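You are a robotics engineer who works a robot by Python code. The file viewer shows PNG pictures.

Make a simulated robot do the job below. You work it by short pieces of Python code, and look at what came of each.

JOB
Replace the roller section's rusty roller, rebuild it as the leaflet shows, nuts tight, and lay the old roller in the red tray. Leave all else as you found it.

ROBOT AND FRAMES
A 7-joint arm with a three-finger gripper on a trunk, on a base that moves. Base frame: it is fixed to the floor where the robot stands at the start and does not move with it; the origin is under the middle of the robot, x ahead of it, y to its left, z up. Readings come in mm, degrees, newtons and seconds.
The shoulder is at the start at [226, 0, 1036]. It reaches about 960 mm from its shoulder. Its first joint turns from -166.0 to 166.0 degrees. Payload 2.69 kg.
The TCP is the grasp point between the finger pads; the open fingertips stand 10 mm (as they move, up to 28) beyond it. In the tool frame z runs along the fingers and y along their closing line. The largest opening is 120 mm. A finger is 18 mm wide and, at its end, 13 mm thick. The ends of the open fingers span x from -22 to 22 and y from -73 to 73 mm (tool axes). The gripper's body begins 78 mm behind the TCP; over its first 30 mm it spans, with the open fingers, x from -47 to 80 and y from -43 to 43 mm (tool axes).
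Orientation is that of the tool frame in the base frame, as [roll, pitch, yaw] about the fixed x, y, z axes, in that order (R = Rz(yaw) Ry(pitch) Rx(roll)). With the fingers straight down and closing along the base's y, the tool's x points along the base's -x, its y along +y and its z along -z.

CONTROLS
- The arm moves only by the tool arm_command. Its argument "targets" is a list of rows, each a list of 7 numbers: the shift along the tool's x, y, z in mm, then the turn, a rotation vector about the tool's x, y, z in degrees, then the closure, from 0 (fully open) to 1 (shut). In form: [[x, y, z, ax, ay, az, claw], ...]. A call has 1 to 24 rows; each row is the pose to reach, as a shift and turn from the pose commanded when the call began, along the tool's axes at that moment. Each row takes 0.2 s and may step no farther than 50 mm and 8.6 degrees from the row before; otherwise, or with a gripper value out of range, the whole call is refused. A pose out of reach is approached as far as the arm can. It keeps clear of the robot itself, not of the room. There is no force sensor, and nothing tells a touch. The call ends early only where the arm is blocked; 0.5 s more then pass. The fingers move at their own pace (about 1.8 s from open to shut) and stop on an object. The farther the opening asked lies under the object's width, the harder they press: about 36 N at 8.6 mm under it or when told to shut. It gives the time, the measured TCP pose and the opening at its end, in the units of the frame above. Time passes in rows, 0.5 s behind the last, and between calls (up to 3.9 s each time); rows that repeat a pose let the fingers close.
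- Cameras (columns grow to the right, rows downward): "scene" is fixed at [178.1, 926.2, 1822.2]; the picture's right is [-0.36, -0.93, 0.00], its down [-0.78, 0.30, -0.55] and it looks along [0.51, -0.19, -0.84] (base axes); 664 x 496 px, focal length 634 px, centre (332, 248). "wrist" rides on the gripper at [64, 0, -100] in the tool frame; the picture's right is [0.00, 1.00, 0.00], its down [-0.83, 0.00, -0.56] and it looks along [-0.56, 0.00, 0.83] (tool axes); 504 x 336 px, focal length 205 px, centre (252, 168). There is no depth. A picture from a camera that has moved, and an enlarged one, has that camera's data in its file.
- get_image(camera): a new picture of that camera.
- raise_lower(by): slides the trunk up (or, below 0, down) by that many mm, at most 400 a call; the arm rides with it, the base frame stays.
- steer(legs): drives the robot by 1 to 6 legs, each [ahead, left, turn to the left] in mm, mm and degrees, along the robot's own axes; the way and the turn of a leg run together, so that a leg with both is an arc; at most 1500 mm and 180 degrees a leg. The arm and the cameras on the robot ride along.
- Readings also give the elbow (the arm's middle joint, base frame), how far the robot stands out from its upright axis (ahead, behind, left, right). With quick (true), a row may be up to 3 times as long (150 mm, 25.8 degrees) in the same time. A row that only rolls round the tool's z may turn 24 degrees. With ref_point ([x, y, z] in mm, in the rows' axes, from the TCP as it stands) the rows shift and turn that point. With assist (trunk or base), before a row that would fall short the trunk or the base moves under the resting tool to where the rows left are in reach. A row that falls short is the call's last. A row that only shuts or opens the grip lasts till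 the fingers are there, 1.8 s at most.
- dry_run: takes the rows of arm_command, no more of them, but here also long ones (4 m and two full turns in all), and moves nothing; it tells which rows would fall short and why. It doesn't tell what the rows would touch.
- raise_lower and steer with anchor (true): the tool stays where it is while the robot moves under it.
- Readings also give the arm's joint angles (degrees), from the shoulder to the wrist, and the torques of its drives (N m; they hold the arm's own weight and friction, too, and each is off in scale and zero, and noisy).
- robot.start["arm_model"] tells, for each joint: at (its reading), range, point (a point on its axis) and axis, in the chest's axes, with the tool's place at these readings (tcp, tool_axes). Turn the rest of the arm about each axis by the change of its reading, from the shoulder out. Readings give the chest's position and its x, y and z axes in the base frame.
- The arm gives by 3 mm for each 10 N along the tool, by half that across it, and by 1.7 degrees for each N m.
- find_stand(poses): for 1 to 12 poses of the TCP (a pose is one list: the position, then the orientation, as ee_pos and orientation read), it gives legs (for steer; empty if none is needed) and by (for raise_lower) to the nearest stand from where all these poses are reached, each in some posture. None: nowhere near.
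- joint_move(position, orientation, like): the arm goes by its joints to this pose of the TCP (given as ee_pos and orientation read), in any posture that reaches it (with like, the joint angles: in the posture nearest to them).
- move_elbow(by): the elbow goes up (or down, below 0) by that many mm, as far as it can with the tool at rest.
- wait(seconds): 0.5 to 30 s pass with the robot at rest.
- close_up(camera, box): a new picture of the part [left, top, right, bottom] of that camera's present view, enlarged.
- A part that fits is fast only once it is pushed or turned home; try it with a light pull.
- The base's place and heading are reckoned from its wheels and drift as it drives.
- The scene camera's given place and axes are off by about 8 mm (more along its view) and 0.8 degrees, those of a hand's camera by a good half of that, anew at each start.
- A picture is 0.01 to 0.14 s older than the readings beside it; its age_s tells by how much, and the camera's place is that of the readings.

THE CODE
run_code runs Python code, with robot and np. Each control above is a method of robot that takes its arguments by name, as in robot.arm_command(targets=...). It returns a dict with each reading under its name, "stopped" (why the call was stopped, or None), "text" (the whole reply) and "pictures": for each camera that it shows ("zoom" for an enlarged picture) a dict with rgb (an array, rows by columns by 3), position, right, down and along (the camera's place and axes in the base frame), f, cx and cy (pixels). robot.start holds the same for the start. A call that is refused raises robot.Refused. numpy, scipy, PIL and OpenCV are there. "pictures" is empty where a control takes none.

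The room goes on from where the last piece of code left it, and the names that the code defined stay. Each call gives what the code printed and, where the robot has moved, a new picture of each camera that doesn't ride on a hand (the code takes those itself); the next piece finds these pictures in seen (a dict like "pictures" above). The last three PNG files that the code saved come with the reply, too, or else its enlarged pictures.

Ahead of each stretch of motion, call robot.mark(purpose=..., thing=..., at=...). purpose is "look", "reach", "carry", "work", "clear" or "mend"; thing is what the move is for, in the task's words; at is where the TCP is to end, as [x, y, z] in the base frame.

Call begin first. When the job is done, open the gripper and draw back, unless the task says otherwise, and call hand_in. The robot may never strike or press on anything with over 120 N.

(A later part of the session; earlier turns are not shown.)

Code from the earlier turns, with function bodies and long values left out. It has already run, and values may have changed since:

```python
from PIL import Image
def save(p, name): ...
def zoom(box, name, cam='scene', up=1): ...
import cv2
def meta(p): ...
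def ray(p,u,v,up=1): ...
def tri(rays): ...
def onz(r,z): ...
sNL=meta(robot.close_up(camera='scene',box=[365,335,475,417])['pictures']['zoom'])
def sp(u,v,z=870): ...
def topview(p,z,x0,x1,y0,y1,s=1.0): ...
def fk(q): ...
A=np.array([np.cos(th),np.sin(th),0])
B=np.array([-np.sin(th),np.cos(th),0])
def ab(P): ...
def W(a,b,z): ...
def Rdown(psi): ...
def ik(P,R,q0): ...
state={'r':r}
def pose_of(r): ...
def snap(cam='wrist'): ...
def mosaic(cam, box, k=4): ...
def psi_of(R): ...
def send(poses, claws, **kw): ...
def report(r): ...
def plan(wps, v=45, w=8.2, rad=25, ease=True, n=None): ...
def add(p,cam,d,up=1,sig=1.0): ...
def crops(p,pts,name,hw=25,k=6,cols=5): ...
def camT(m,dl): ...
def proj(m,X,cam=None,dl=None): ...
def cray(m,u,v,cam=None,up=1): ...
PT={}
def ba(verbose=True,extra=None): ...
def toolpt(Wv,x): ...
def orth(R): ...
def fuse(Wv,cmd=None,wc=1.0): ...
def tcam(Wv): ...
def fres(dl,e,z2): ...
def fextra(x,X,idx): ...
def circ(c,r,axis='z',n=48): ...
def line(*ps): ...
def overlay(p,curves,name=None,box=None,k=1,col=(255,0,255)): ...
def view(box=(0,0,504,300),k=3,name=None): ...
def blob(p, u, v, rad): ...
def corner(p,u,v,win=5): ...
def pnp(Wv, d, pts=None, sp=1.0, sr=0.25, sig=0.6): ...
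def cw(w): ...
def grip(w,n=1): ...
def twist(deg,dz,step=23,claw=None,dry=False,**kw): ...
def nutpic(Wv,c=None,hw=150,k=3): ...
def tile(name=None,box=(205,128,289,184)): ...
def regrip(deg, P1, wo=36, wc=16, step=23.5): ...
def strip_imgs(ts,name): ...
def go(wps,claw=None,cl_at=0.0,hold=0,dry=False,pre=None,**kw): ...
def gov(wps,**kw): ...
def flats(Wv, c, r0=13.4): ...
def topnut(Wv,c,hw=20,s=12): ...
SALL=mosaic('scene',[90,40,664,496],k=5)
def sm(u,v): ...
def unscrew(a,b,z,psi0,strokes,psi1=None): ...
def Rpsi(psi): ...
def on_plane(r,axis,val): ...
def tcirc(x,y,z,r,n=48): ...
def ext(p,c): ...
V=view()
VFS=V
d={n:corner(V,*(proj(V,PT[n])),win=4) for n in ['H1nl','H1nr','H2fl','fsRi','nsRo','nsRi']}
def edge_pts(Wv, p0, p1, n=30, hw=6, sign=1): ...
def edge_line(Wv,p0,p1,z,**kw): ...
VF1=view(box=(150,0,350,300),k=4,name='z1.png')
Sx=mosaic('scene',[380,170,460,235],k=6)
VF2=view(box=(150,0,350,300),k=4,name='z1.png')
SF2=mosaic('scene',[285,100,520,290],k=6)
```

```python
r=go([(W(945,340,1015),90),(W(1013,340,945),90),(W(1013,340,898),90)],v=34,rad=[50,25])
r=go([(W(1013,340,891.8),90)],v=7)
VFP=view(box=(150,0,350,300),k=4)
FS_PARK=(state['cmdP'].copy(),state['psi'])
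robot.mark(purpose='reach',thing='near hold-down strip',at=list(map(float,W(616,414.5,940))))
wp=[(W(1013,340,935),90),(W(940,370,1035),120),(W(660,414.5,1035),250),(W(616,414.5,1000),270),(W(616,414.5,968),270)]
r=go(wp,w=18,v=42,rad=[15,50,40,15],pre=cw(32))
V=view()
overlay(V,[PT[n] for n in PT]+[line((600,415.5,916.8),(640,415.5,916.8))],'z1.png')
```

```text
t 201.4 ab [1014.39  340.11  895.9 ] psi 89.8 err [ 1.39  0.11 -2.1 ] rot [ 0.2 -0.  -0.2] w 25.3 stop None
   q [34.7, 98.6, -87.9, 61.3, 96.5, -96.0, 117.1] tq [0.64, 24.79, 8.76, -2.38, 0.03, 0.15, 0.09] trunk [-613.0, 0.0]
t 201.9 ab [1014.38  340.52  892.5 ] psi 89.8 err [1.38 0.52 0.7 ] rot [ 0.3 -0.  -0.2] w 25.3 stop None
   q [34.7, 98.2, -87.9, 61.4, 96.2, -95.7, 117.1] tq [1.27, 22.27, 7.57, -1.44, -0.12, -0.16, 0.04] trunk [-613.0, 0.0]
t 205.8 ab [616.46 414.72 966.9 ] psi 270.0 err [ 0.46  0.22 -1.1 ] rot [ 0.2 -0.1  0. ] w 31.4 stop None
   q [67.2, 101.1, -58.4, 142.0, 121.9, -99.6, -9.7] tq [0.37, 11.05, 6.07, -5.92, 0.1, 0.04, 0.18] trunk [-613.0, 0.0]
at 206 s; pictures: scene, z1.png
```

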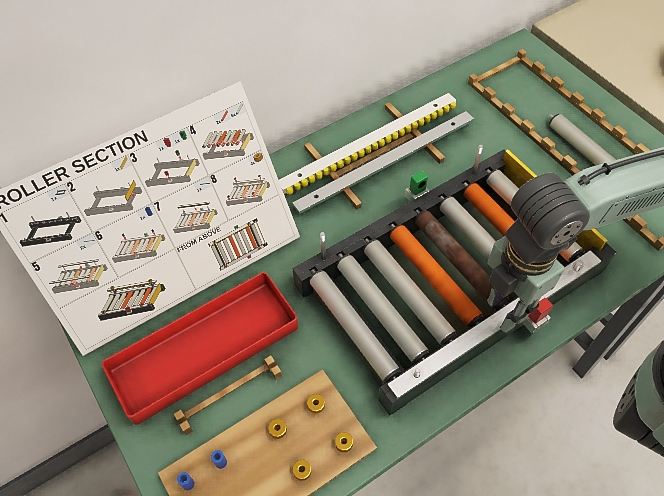

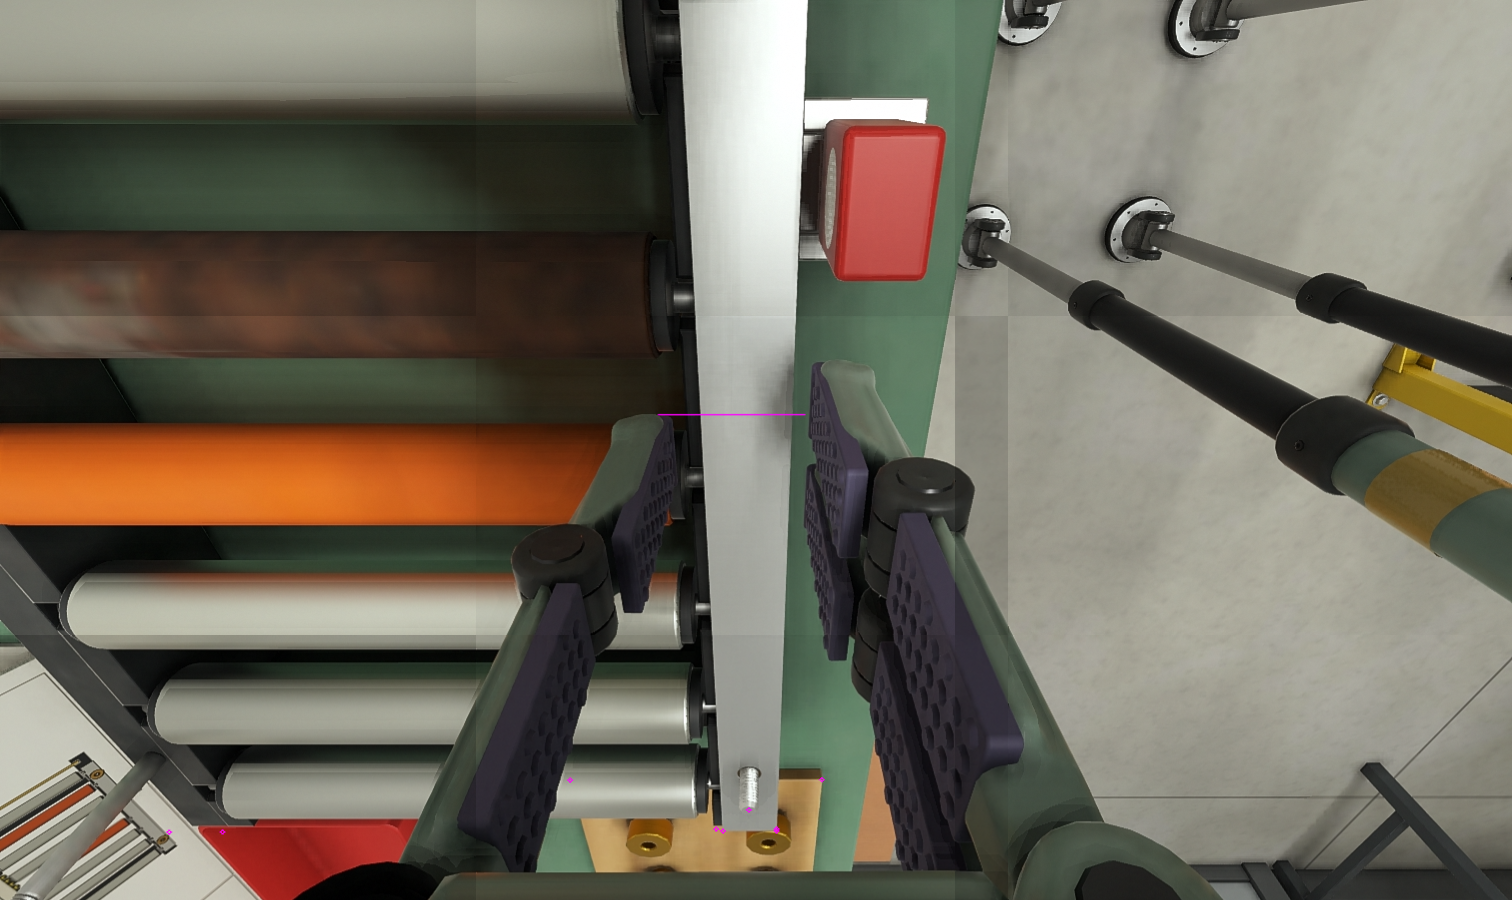

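```python
VNS=V
d={n:corner(V,*(proj(V,PT[n])),win=4) for n in ['nsLi','nsLo','bNR']}
d['sNL']=(749,809)
crops(V,d,'z1.png',hw=15,k=8,cols=4)
for n in d: print(n,np.array(d[n]),np.array(d[n])-proj(V,PT[n]))
print('fused-cmd',ab(V['P']-V['cmd'][0]))
def strip_in_tool(Wv,zt,x0=80,x1=-190,y=(-12.4,12.4),hw=6):
    tc=dict(tcam(Wv),rgb=Wv['rgb']); out=[]
    for ye in y:
        U=edge_pts(tc,np.array([x0,ye,zt]),np.array([x1,ye,zt]),n=60,hw=hw)
        X=np.array([(lambda o,d:o+d*(zt-o[2])/d[2])(*cray(tc,*u)) for u in U]); k=np.ones(len(X),bool)
        for _ in range(5):
            c=np.polyfit(X[k,0],X[k,1],1); e=np.abs(np.polyval(c,X[:,0])-X[:,1]); k=e<max(0.12,2*np.median(e))
        out.append(np.polyval(c,[165,0,-165]))
    out=np.array(out); print('centre y at x=165,0,-165',out.mean(0),'width',out[1]-out[0]); return out
strip_in_tool(VFS,963.5-916.9); strip_in_tool(V,966.8-916.9); strip_in_tool(VF1,21.2,hw=8); strip_in_tool(VF2,21.2,hw=8); strip_in_tool(VFP,21.2,hw=8)
```

```text
nsLi [723.08 831.05] [-0. -0.]
nsLo [777.04 832.47] [0.45 1.46]
bNR [822.  779.4] [ 0.11 -0.26]
sNL [749 809] [ 0.08 -0.91]
fused-cmd [ 0.94  0.18 -0.91]
centre y at x=165,0,-165 [-0.41  0.01  0.43] width [24.84 24.85 24.86]
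centre y at x=165,0,-165 [1.55 1.02 0.49] width [24.67 24.85 25.02]
centre y at x=165,0,-165 [-0.2  -0.05  0.1 ] width [24.8 24.8 24.8]
centre y at x=165,0,-165 [-0.21 -0.06  0.09] width [24.82 24.8  24.77]
centre y at x=165,0,-165 [-0.19 -0.06  0.08] width [24.8  24.82 24.83]
at 206 s; pictures: z1.png
```

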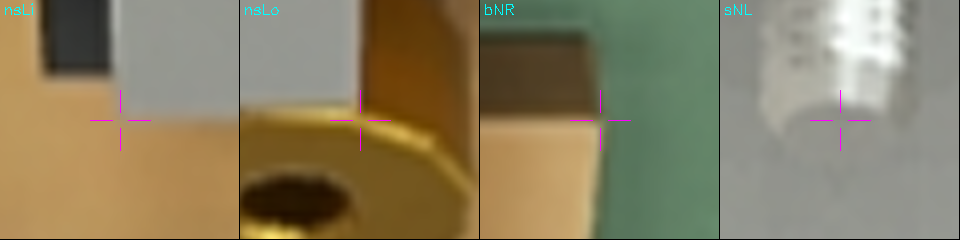

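```python
r=go([(W(615.0,415.1,939.4),269.85)],v=12)
r=grip(12)
VN1=view(box=(150,0,350,300),k=4); strip_in_tool(VN1,21.2,hw=8)
NS_CMD=(state['cmdP'].copy(),state['psi'])
robot.mark(purpose='carry',thing='near hold-down strip',at=list(map(float,W(968,340,892))))
r=go([(W(615.0,415.1,975),269.85)],v=13)
VN2=view(box=(150,0,350,300),k=4); strip_in_tool(VN2,21.2,hw=8)
Image.fromarray(np.hstack([VN1['rgb'],VN2['rgb']])).save('z1.png')
SN2=mosaic('scene',[370,230,620,410],k=6); overlay(SN2,[],'z2.png',k=0.75)
```

```text
t 207.1 ab [614.65 415.33 938.5 ] psi 269.9 err [-0.35  0.23 -0.9 ] rot [ 0.2  -0.1   0.05] w 31.4 stop None
   q [67.4, 99.0, -62.7, 144.8, 117.5, -97.8, -8.8] tq [1.14, 10.88, 5.63, -4.45, 0.1, 0.0, 0.09] trunk [-613.0, 0.0]
t 207.8 ab [614.63 415.24 938.3 ] psi 269.9 err [-0.37  0.14 -1.1 ] rot [ 0.2  -0.2   0.05] w 25.2 stop None
   q [67.4, 99.0, -62.7, 144.8, 117.4, -97.7, -8.8] tq [0.45, 10.13, 5.69, -5.58, 0.19, -0.1, -0.03] trunk [-613.0, 0.0]
centre y at x=165,0,-165 [ 0.06 -0.09 -0.24] width [24.76 24.87 24.97]
t 209.0 ab [616.26 415.69 974.6 ] psi 269.9 err [ 1.26  0.59 -0.4 ] rot [ 0.2  -0.1   0.05] w 25.2 stop None
   q [67.1, 101.6, -57.0, 141.4, 123.3, -100.1, -9.5] tq [0.29, 11.11, 6.23, -6.09, 0.04, 0.01, 0.06] trunk [-613.0, 0.0]
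centre y at x=165,0,-165 [ 0.05 -0.08 -0.22] width [24.82 24.87 24.92]
at 209 s; pictures: scene, z1.png, z2.png
```

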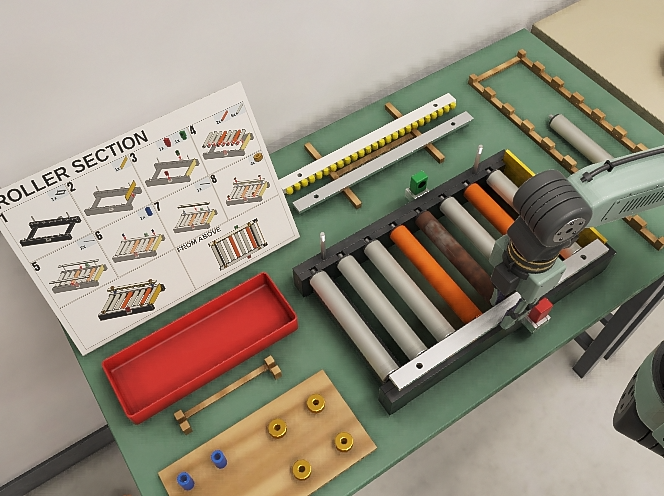

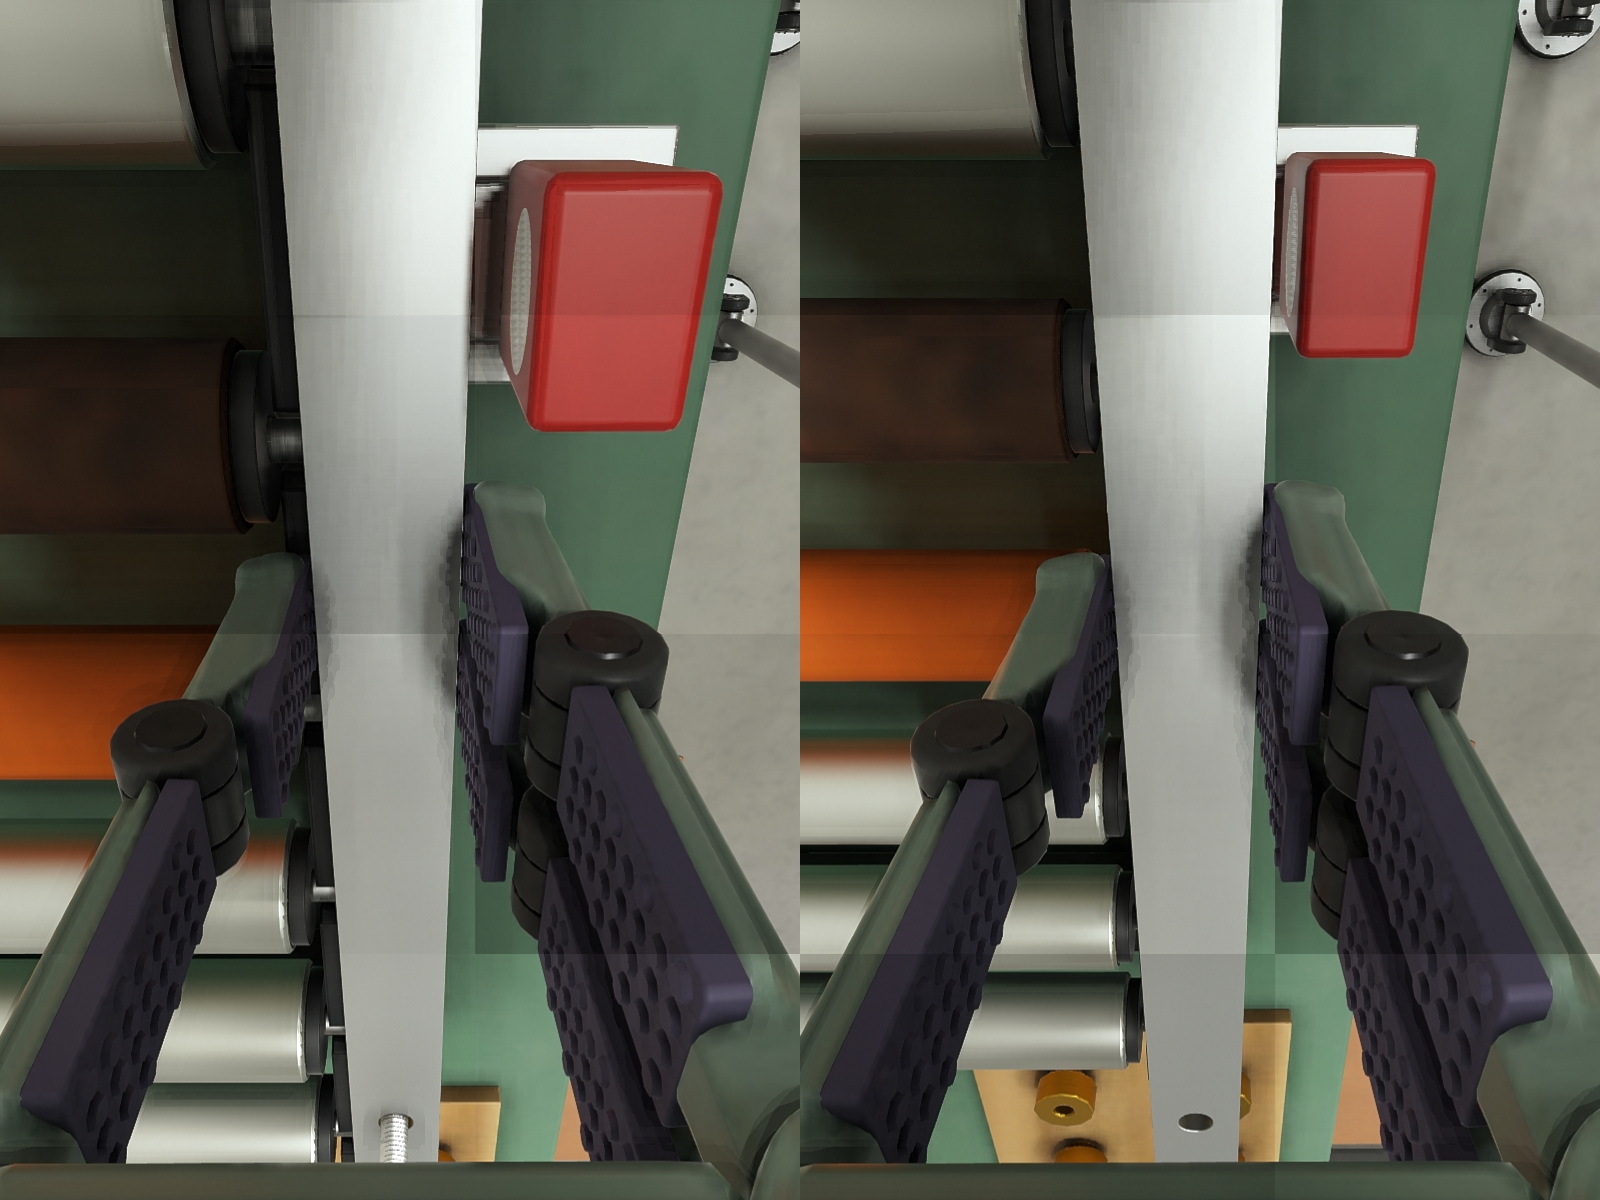

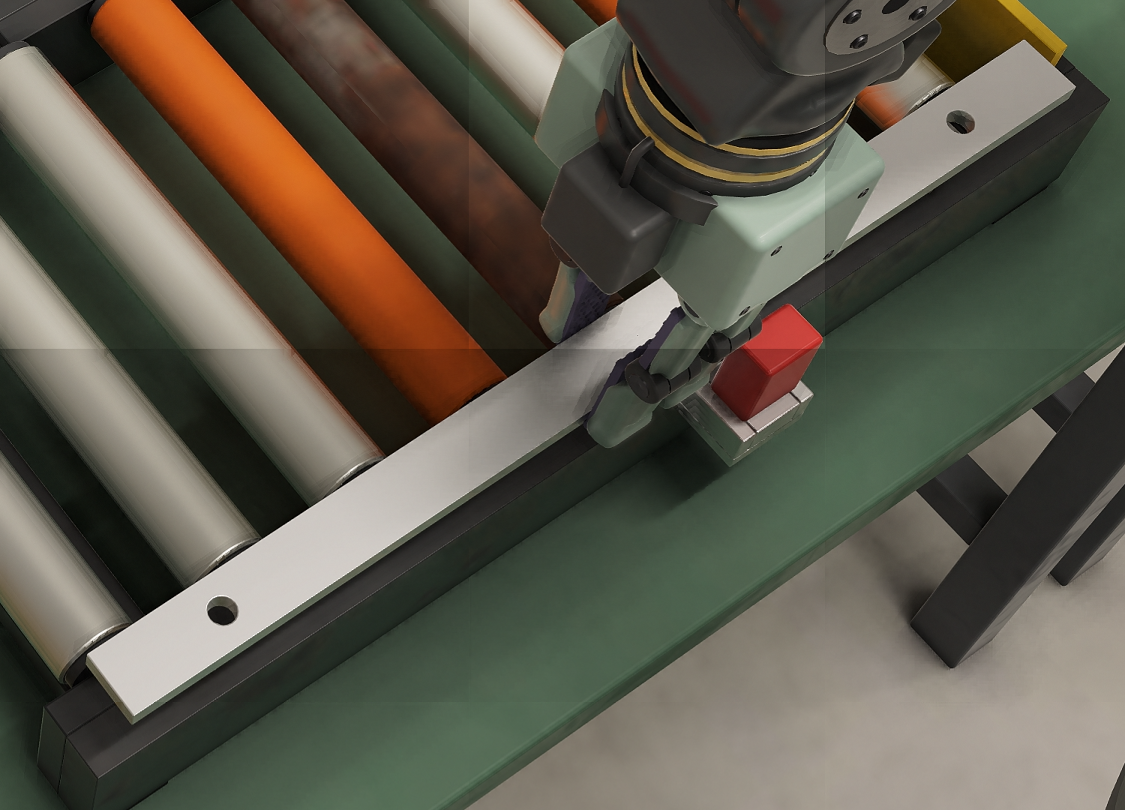

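```python
r=go([(W(640,405,1020),270),(W(760,370,1035),270),(W(925,340,1030),270),(W(967.3,340,965),270),(W(967.3,340,898),270)],v=38,rad=[25,50,35,25])
r=go([(W(967.3,340,891.8),270)],v=7)
VNP=view(box=(150,0,350,300),k=4); strip_in_tool(VNP,21.2,hw=8)
NS_PARK=(state['cmdP'].copy(),state['psi'])
robot.mark(purpose='reach',thing='rusty roller',at=list(map(float,W(743.5,387.3,922))))
wp=[(W(967.3,340,935),270),(W(915,352,1030),245),(W(760,387.3,1025),190),(W(743.3,387.3,990),180),(W(743.3,387.3,968),180)]
r=go(wp,w=10,v=40,rad=[15,45,35,10],pre=cw(31),claw=cw(41),cl_at=0.4)
V=view()
overlay(V,[PT[n] for n in PT]+[line((640,387.9+s,903.5),(848,387.9+s,903.5)) for s in (-16,0,16)],'z1.png')
```

```text
t 212.2 ab [967.67 342.03 897.  ] psi 269.9 err [ 0.37  2.03 -1.  ] rot [ 0.2 -0.1 -0.1] w 25.2 stop None
   q [42.4, 97.6, -84.5, 76.4, 95.9, -97.0, -55.6] tq [0.0, 22.54, 10.45, -2.23, 0.02, -0.05, 0.05] trunk [-613.0, 0.0]
t 212.8 ab [967.68 341.62 892.7 ] psi 269.9 err [0.38 1.62 0.9 ] rot [ 0.2 -0.2 -0.1] w 25.2 stop None
   q [42.4, 97.0, -84.7, 76.5, 95.4, -96.7, -55.6] tq [0.07, 21.49, 9.45, -1.86, 0.14, -0.17, 0.14] trunk [-613.0, 0.0]
centre y at x=165,0,-165 [ 0.07 -0.08 -0.22] width [24.77 24.88 24.99]
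t 216.1 ab [742.94 388.27 968.5 ] psi 180.1 err [-0.36  0.97  0.5 ] rot [ 0.  -0.1  0.1] w 40.3 stop None
   q [65.1, 109.6, -73.1, 122.0, 115.2, -93.3, 60.1] tq [0.36, 13.7, 8.27, -5.26, 0.12, 0.0, -0.01] trunk [-613.0, 0.0]
at 216 s; pictures: scene, z1.png
```

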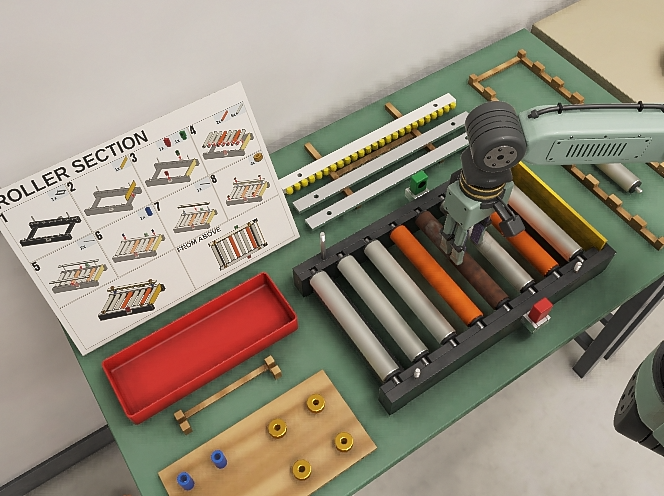

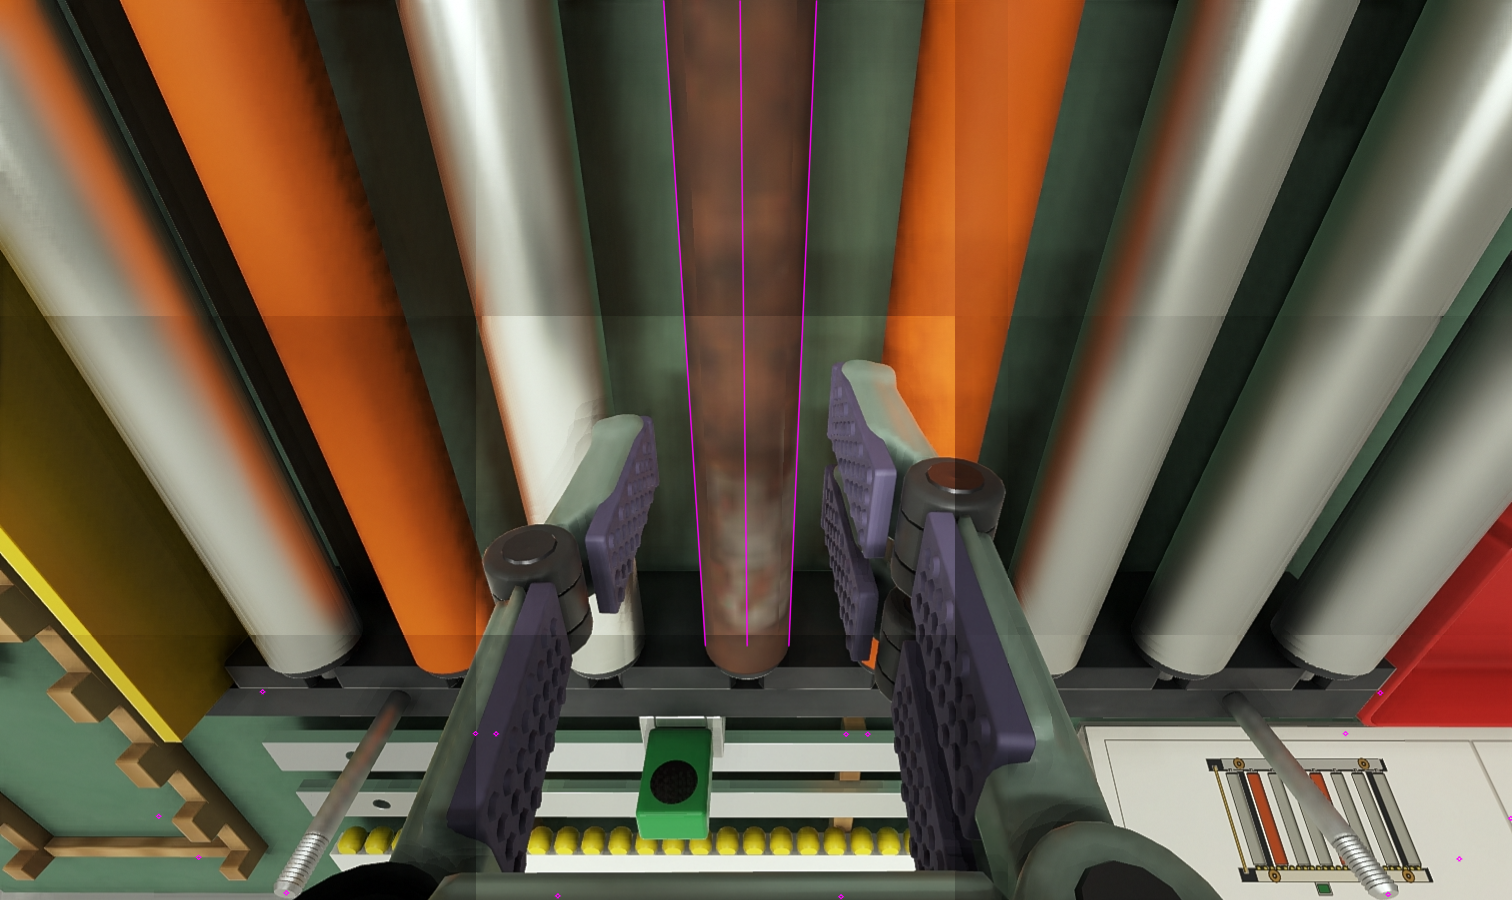

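```python
VR=V
o_=strip_in_tool(V,967.3-903.5,x0=70,x1=-100,y=(-15.7,15.7),hw=6)
Sx=mosaic('scene',[400,190,530,330],k=6); SR0=Sx
def topimg(p,z,a0,a1,b0,b1,s=10):
    aa_=a1-(np.arange(int((a1-a0)*s))+.5)/s; bb=b1-(np.arange(int((b1-b0)*s))+.5)/s
    Bm,Am=np.meshgrid(bb,aa_); X=Am[...,None]*A+Bm[...,None]*B+np.array([0,0,z])
    uv=proj(p,X.reshape(-1,3)).reshape(*Am.shape,2).astype(np.float32)-0.5
    im=cv2.remap(p['rgb'],uv[...,0],uv[...,1],cv2.INTER_CUBIC)
    return im
def grid(im,a0,a1,b0,b1,s,st=10,gam=1.0):
    im=(255*(im/255.)**gam).astype(np.uint8)
    for a in range(int(np.ceil(a0/st)*st),int(a1)+1,st):
        y=int((a1-a)*s); cv2.line(im,(0,y),(12,y),(0,255,255),1); cv2.putText(im,str(a),(14,y+4),0,.4,(0,255,255))
    for b in range(int(np.ceil(b0/st)*st),int(b1)+1,st):
        x=int((b1-b)*s); cv2.line(im,(x,0),(x,12),(0,255,255),1); cv2.putText(im,str(b),(x-12,24),0,.4,(0,255,255))
    return im
def top(p,z,a0,a1,b0,b1,s=10,st=10,gam=1.0): return grid(topimg(p,z,a0,a1,b0,b1,s),a0,a1,b0,b1,s,st,gam)
Image.fromarray(np.vstack([top(Sx,909.9,835,885,355,465,gam=.6),top(Sx,909.9,600,650,355,465,gam=.6)])).save('z1.png')
Image.fromarray(top(SALL,882,740,960,640,1020,s=3,st=20)).save('z2.png')
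Image.fromarray(top(SALL,866,640,1000,-100,120,s=3,st=20)).save('z3.png')
```

```text
centre y at x=165,0,-165 [ 0.89  0.37 -0.14] width [31.95 31.96 31.96]
at 216 s; pictures: z1.png, z2.png, z3.png
```

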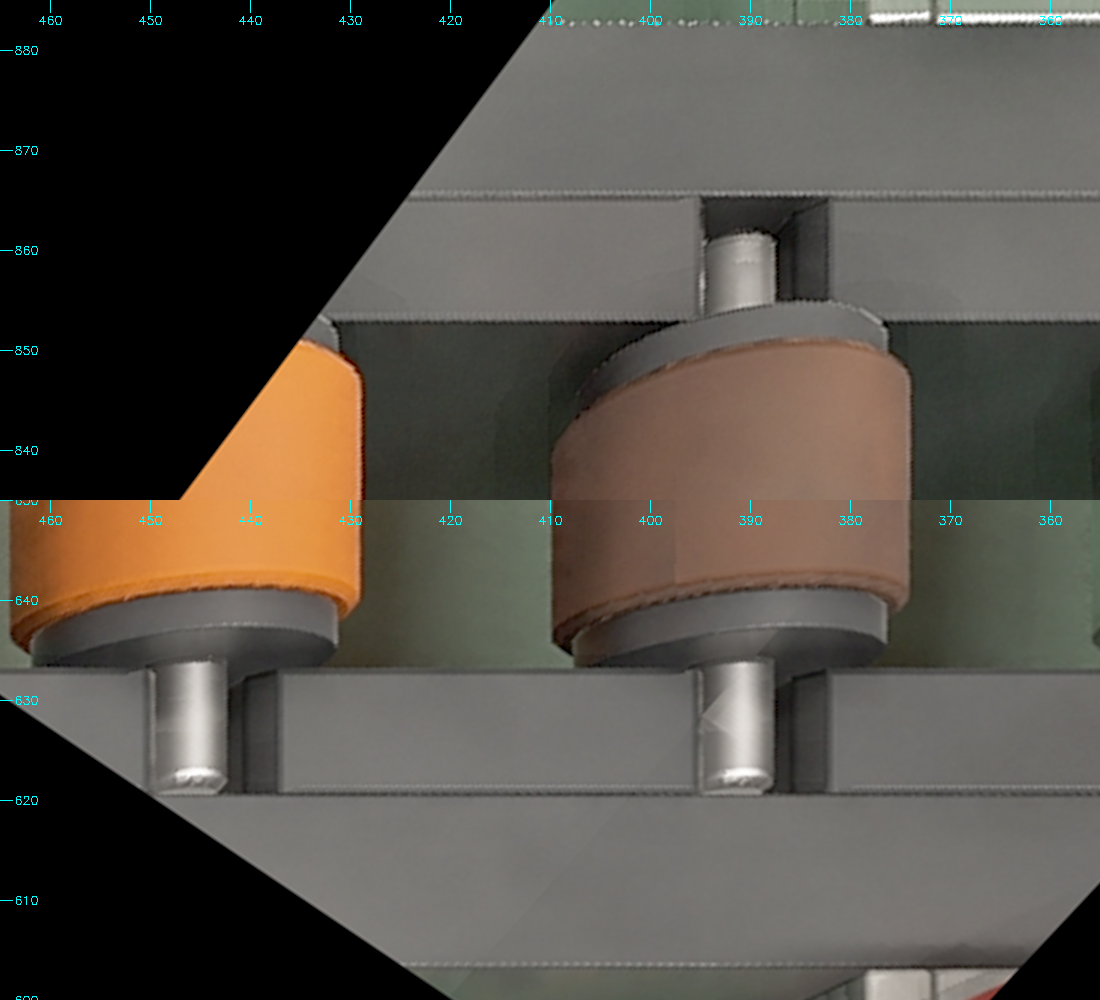

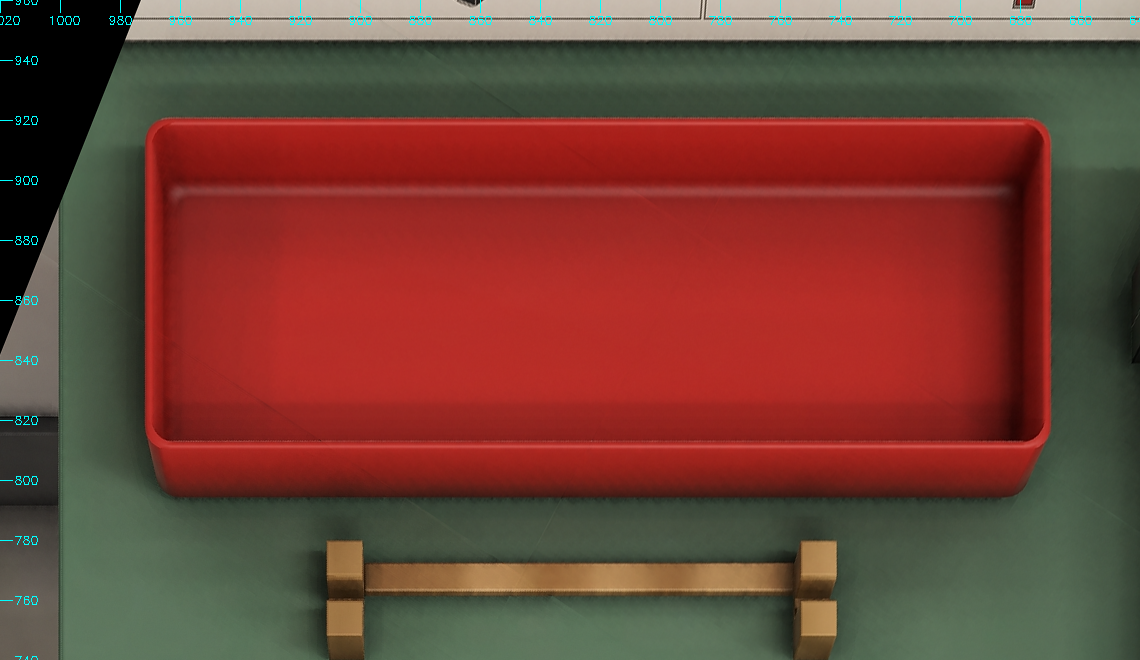

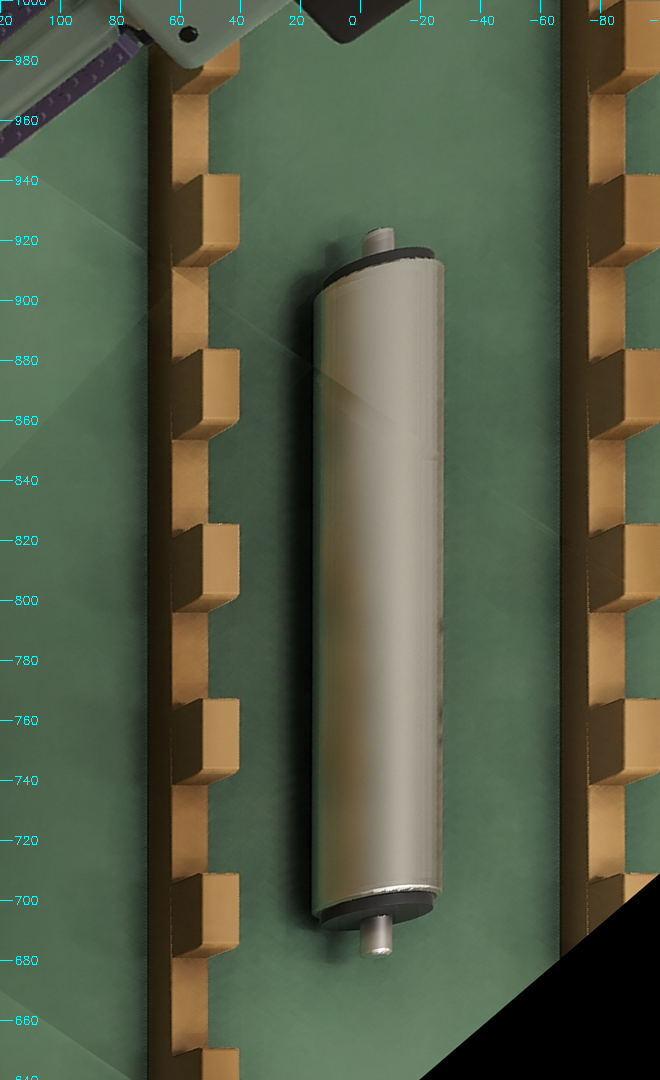

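```python
r=go([(W(743.0,387.7,921.5),179.85)],v=17)
r=grip(20)
VR1=view(box=(150,0,350,300),k=4); strip_in_tool(VR1,17,x0=70,x1=-100,y=(-16,16),hw=8)
RR_CMD=(state['cmdP'].copy(),state['psi'])
robot.mark(purpose='carry',thing='rusty roller',at=list(map(float,W(866,820,888))))
r=go([(W(743.0,387.7,960),179.85)],v=13)
VR2=view(box=(150,0,350,300),k=4); strip_in_tool(VR2,17,x0=70,x1=-100,y=(-16,16),hw=8)
Image.fromarray(np.hstack([VR1['rgb'],VR2['rgb']])).save('z1.png')
SR2=mosaic('scene',[390,180,540,330],k=6); save(SR2,'z2.png')
```

```text
t 217.3 ab [743.27 388.4  918.4 ] psi 180.2 err [ 0.27  0.7  -3.1 ] rot [ 0.1  -0.1   0.35] w 40.3 stop None
   q [64.9, 107.0, -78.7, 125.0, 110.1, -89.4, 61.3] tq [0.4, 12.87, 8.26, -3.53, -0.01, 0.06, 0.09] trunk [-613.0, 0.0]
t 218.0 ab [743.2  388.52 918.3 ] psi 179.7 err [ 0.2   0.82 -3.2 ] rot [ 0.1  -0.1  -0.15] w 31.4 stop None
   q [64.9, 107.0, -78.7, 125.1, 110.1, -89.3, 61.8] tq [0.62, 12.81, 8.51, -3.85, 0.02, 0.05, 0.18] trunk [-613.0, 0.0]
centre y at x=165,0,-165 [-0.77 -0.14  0.48] width [32.1  32.09 32.09]
t 219.3 ab [744.25 390.02 959.3 ] psi 179.7 err [ 1.25  2.32 -0.7 ] rot [-0.   -0.1  -0.15] w 31.4 stop None
   q [65.1, 109.7, -74.0, 122.3, 114.9, -92.4, 60.6] tq [0.82, 13.31, 9.24, -5.28, 0.11, -0.05, 0.02] trunk [-613.0, 0.0]
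centre y at x=165,0,-165 [-0.81 -0.17  0.47] width [32.22 32.11 32.  ]
at 219 s; pictures: scene, z1.png, z2.png
```

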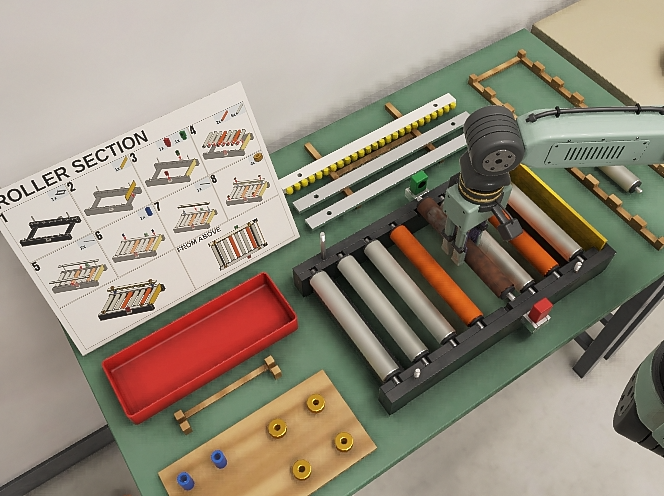

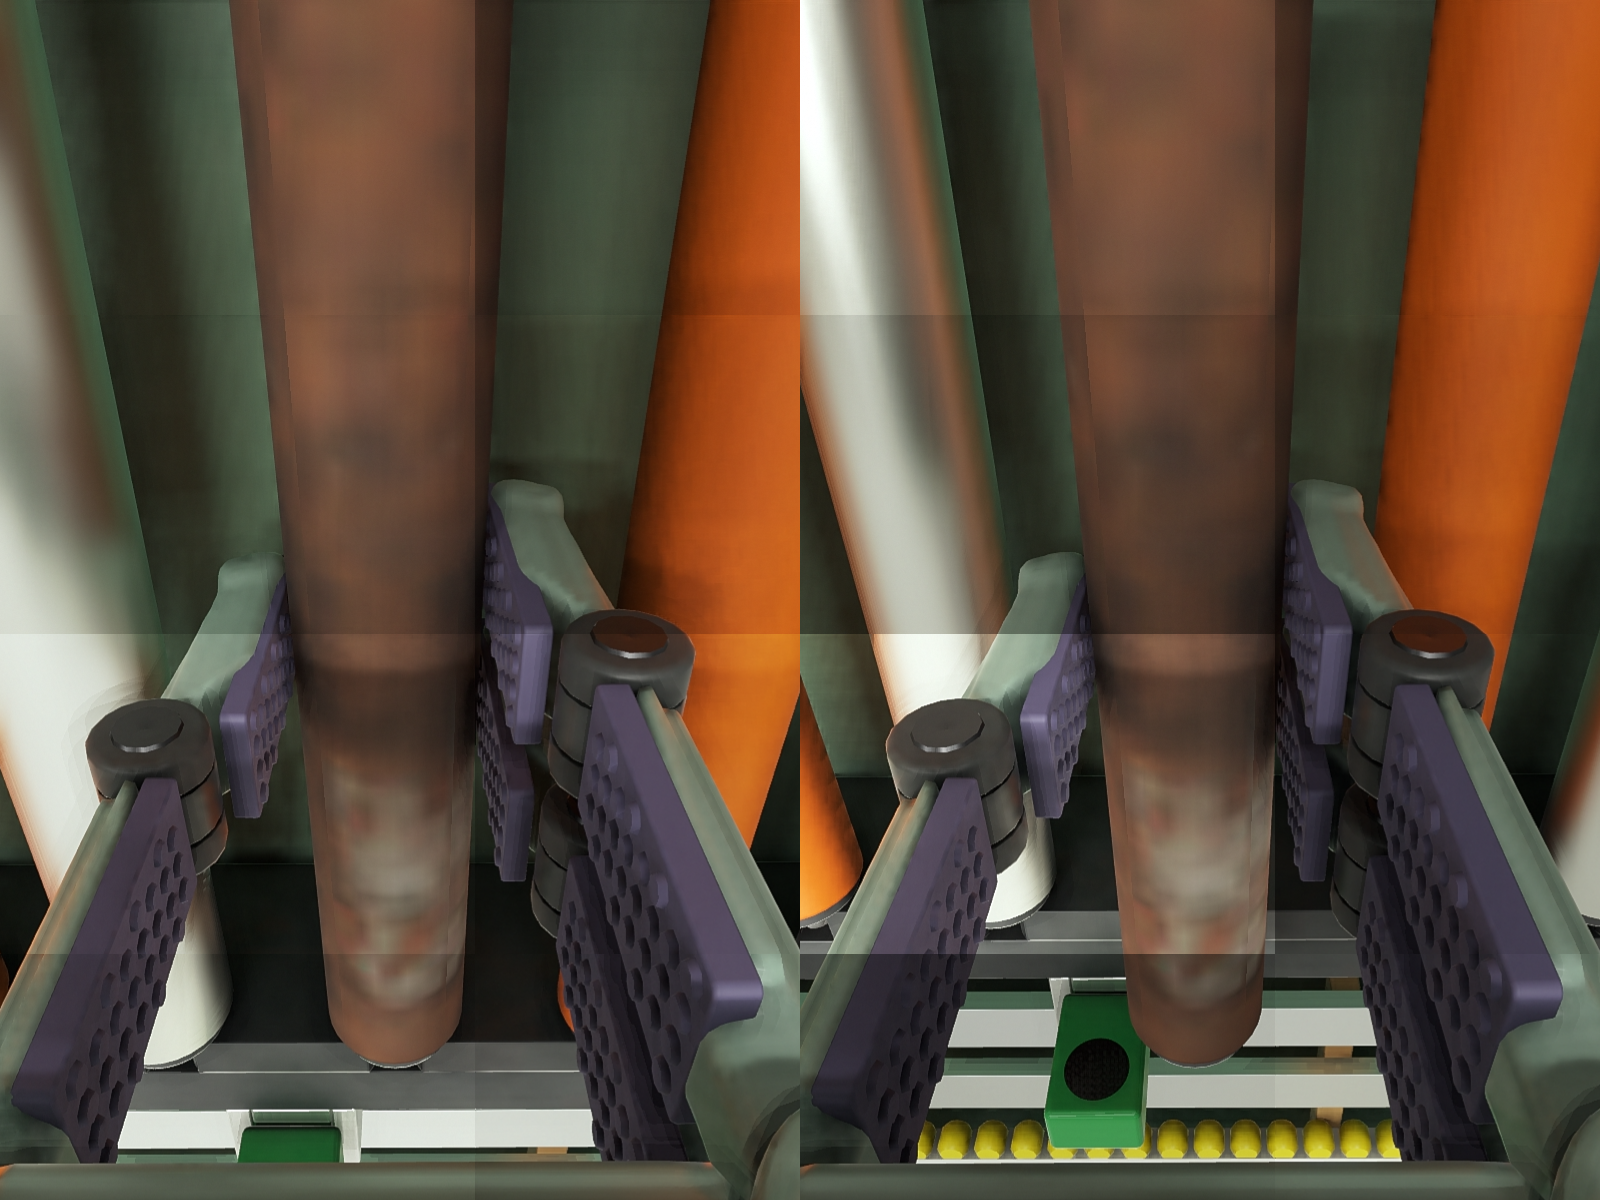

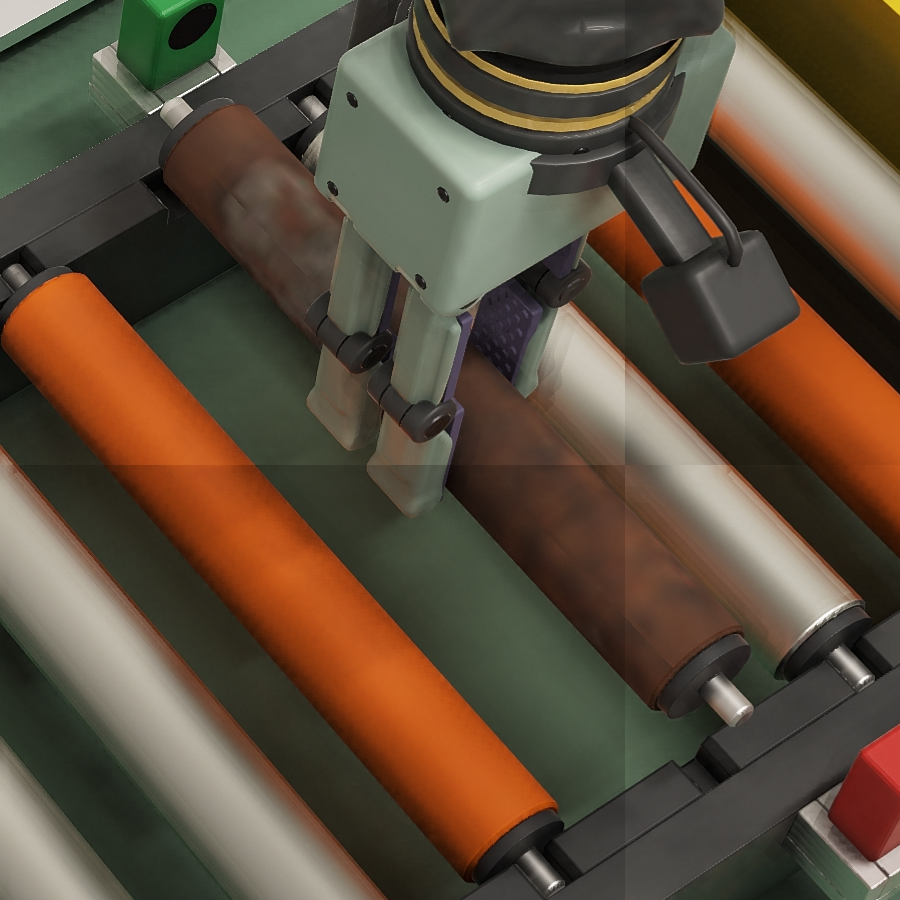

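```python
r=go([(W(743,395,1035),180),(W(830,720,1035),255),(W(865,819.5,1000),270),(W(865,819.5,900),270)],v=40,rad=[30,60,30])
V=view(name='z1.png')
Sx=mosaic('scene',[90,250,320,440],k=4); save(Sx,'z2.png')
```

```text
t 223.1 ab [865.   821.64 900.  ] psi 270.2 err [-0.    2.14  0.  ] rot [0.3 0.2 0.2] w 31.4 stop None
   q [-13.4, 99.7, -89.9, 55.4, 98.1, -95.7, -21.1] tq [0.72, 25.69, 8.62, -2.88, 0.08, -0.02, 0.13] trunk [-613.0, 0.0]
at 223 s; pictures: scene, z1.png, z2.png
```

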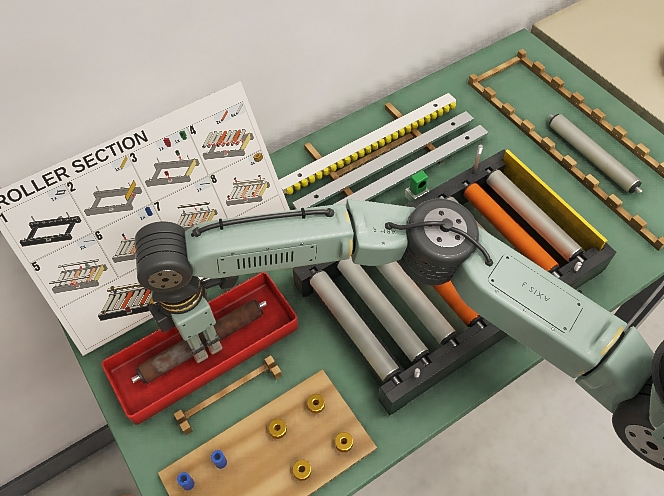

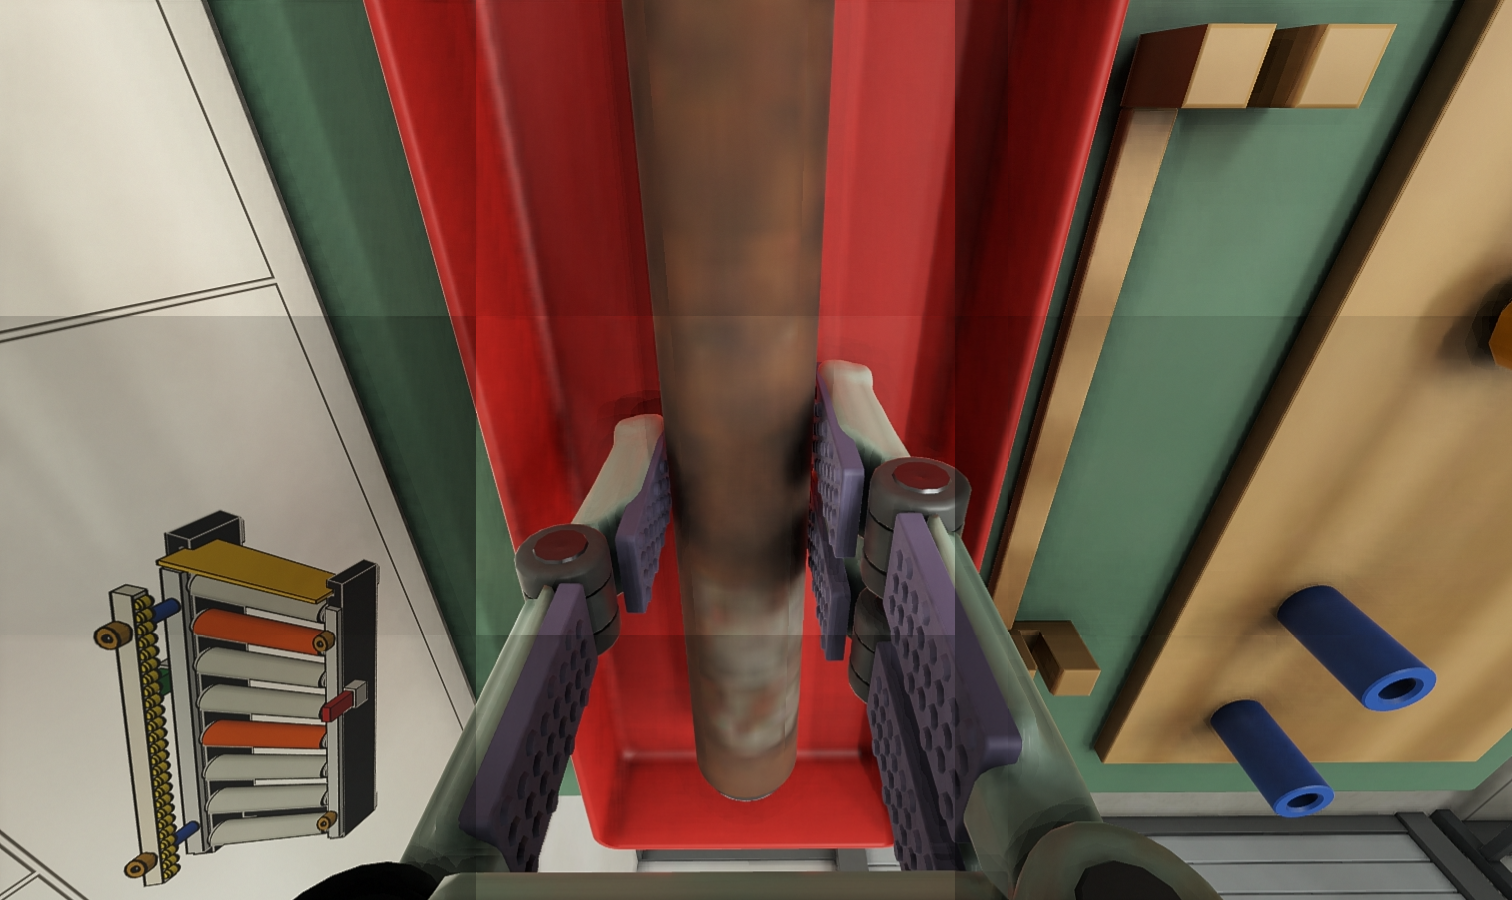

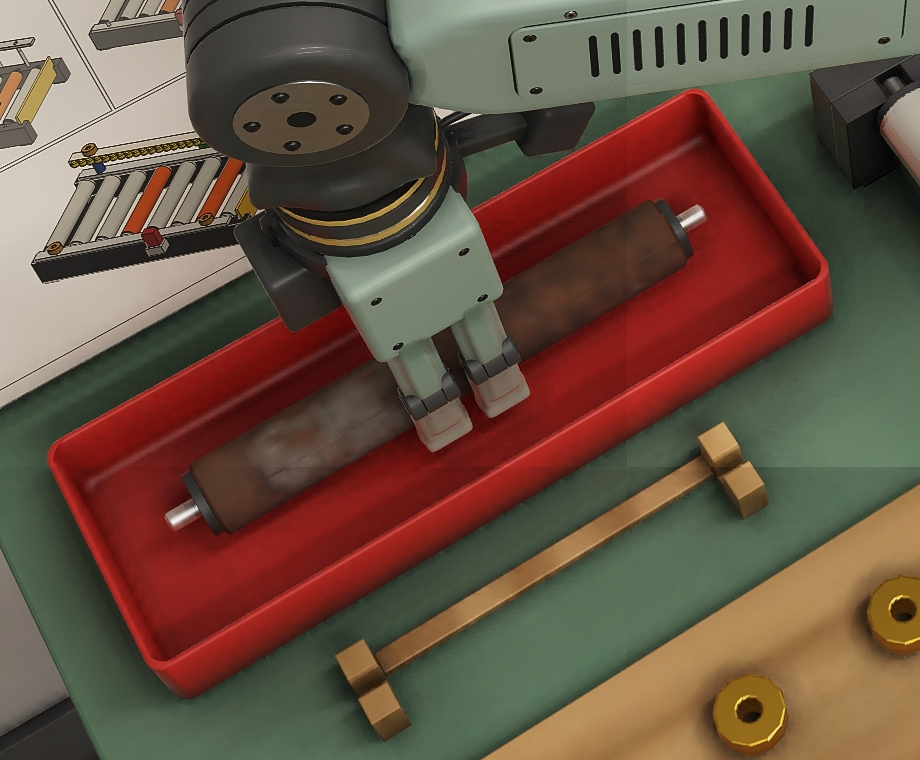

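```python
r=go([(W(865,819.5,886.3),270)],v=8)
robot.mark(purpose='reach',thing='new roller',at=list(map(float,W(802.5,-6.5,884))))
wp=[(W(865,819.5,960),270),(W(800,680,1040),255),(W(790,130,1035),190),(W(802.5,-6.5,985),180),(W(802.5,-6.5,935),180)]
r=go(wp,v=47,rad=[30,70,70,25],pre=cw(46))
V=view()
overlay(V,[PT[n] for n in PT]+[line((699,-6+s,866),(907,-6+s,866)) for s in (-16,0,16)],'z1.png')
```

```text
t 224.2 ab [865.96 819.98 885.9 ] psi 270.1 err [ 0.96  0.48 -0.4 ] rot [0.4 0.1 0.1] w 31.4 stop None
   q [-13.1, 98.5, -90.1, 56.0, 97.2, -94.7, -20.9] tq [0.33, 24.82, 8.13, -2.21, 0.04, 0.09, 0.05] trunk [-613.0, 0.0]
t 230.0 ab [802.75  -6.34 933.7 ] psi 180.1 err [ 0.25  0.16 -1.3 ] rot [ 0.2 -0.1  0.1] w 45.5 stop None
   q [82.0, 99.9, -82.0, 79.3, 98.2, -99.4, -1.6] tq [0.14, 19.76, 9.35, -1.95, -0.02, 0.11, 0.09] trunk [-613.0, 0.0]
at 230 s; pictures: scene, z1.png
```

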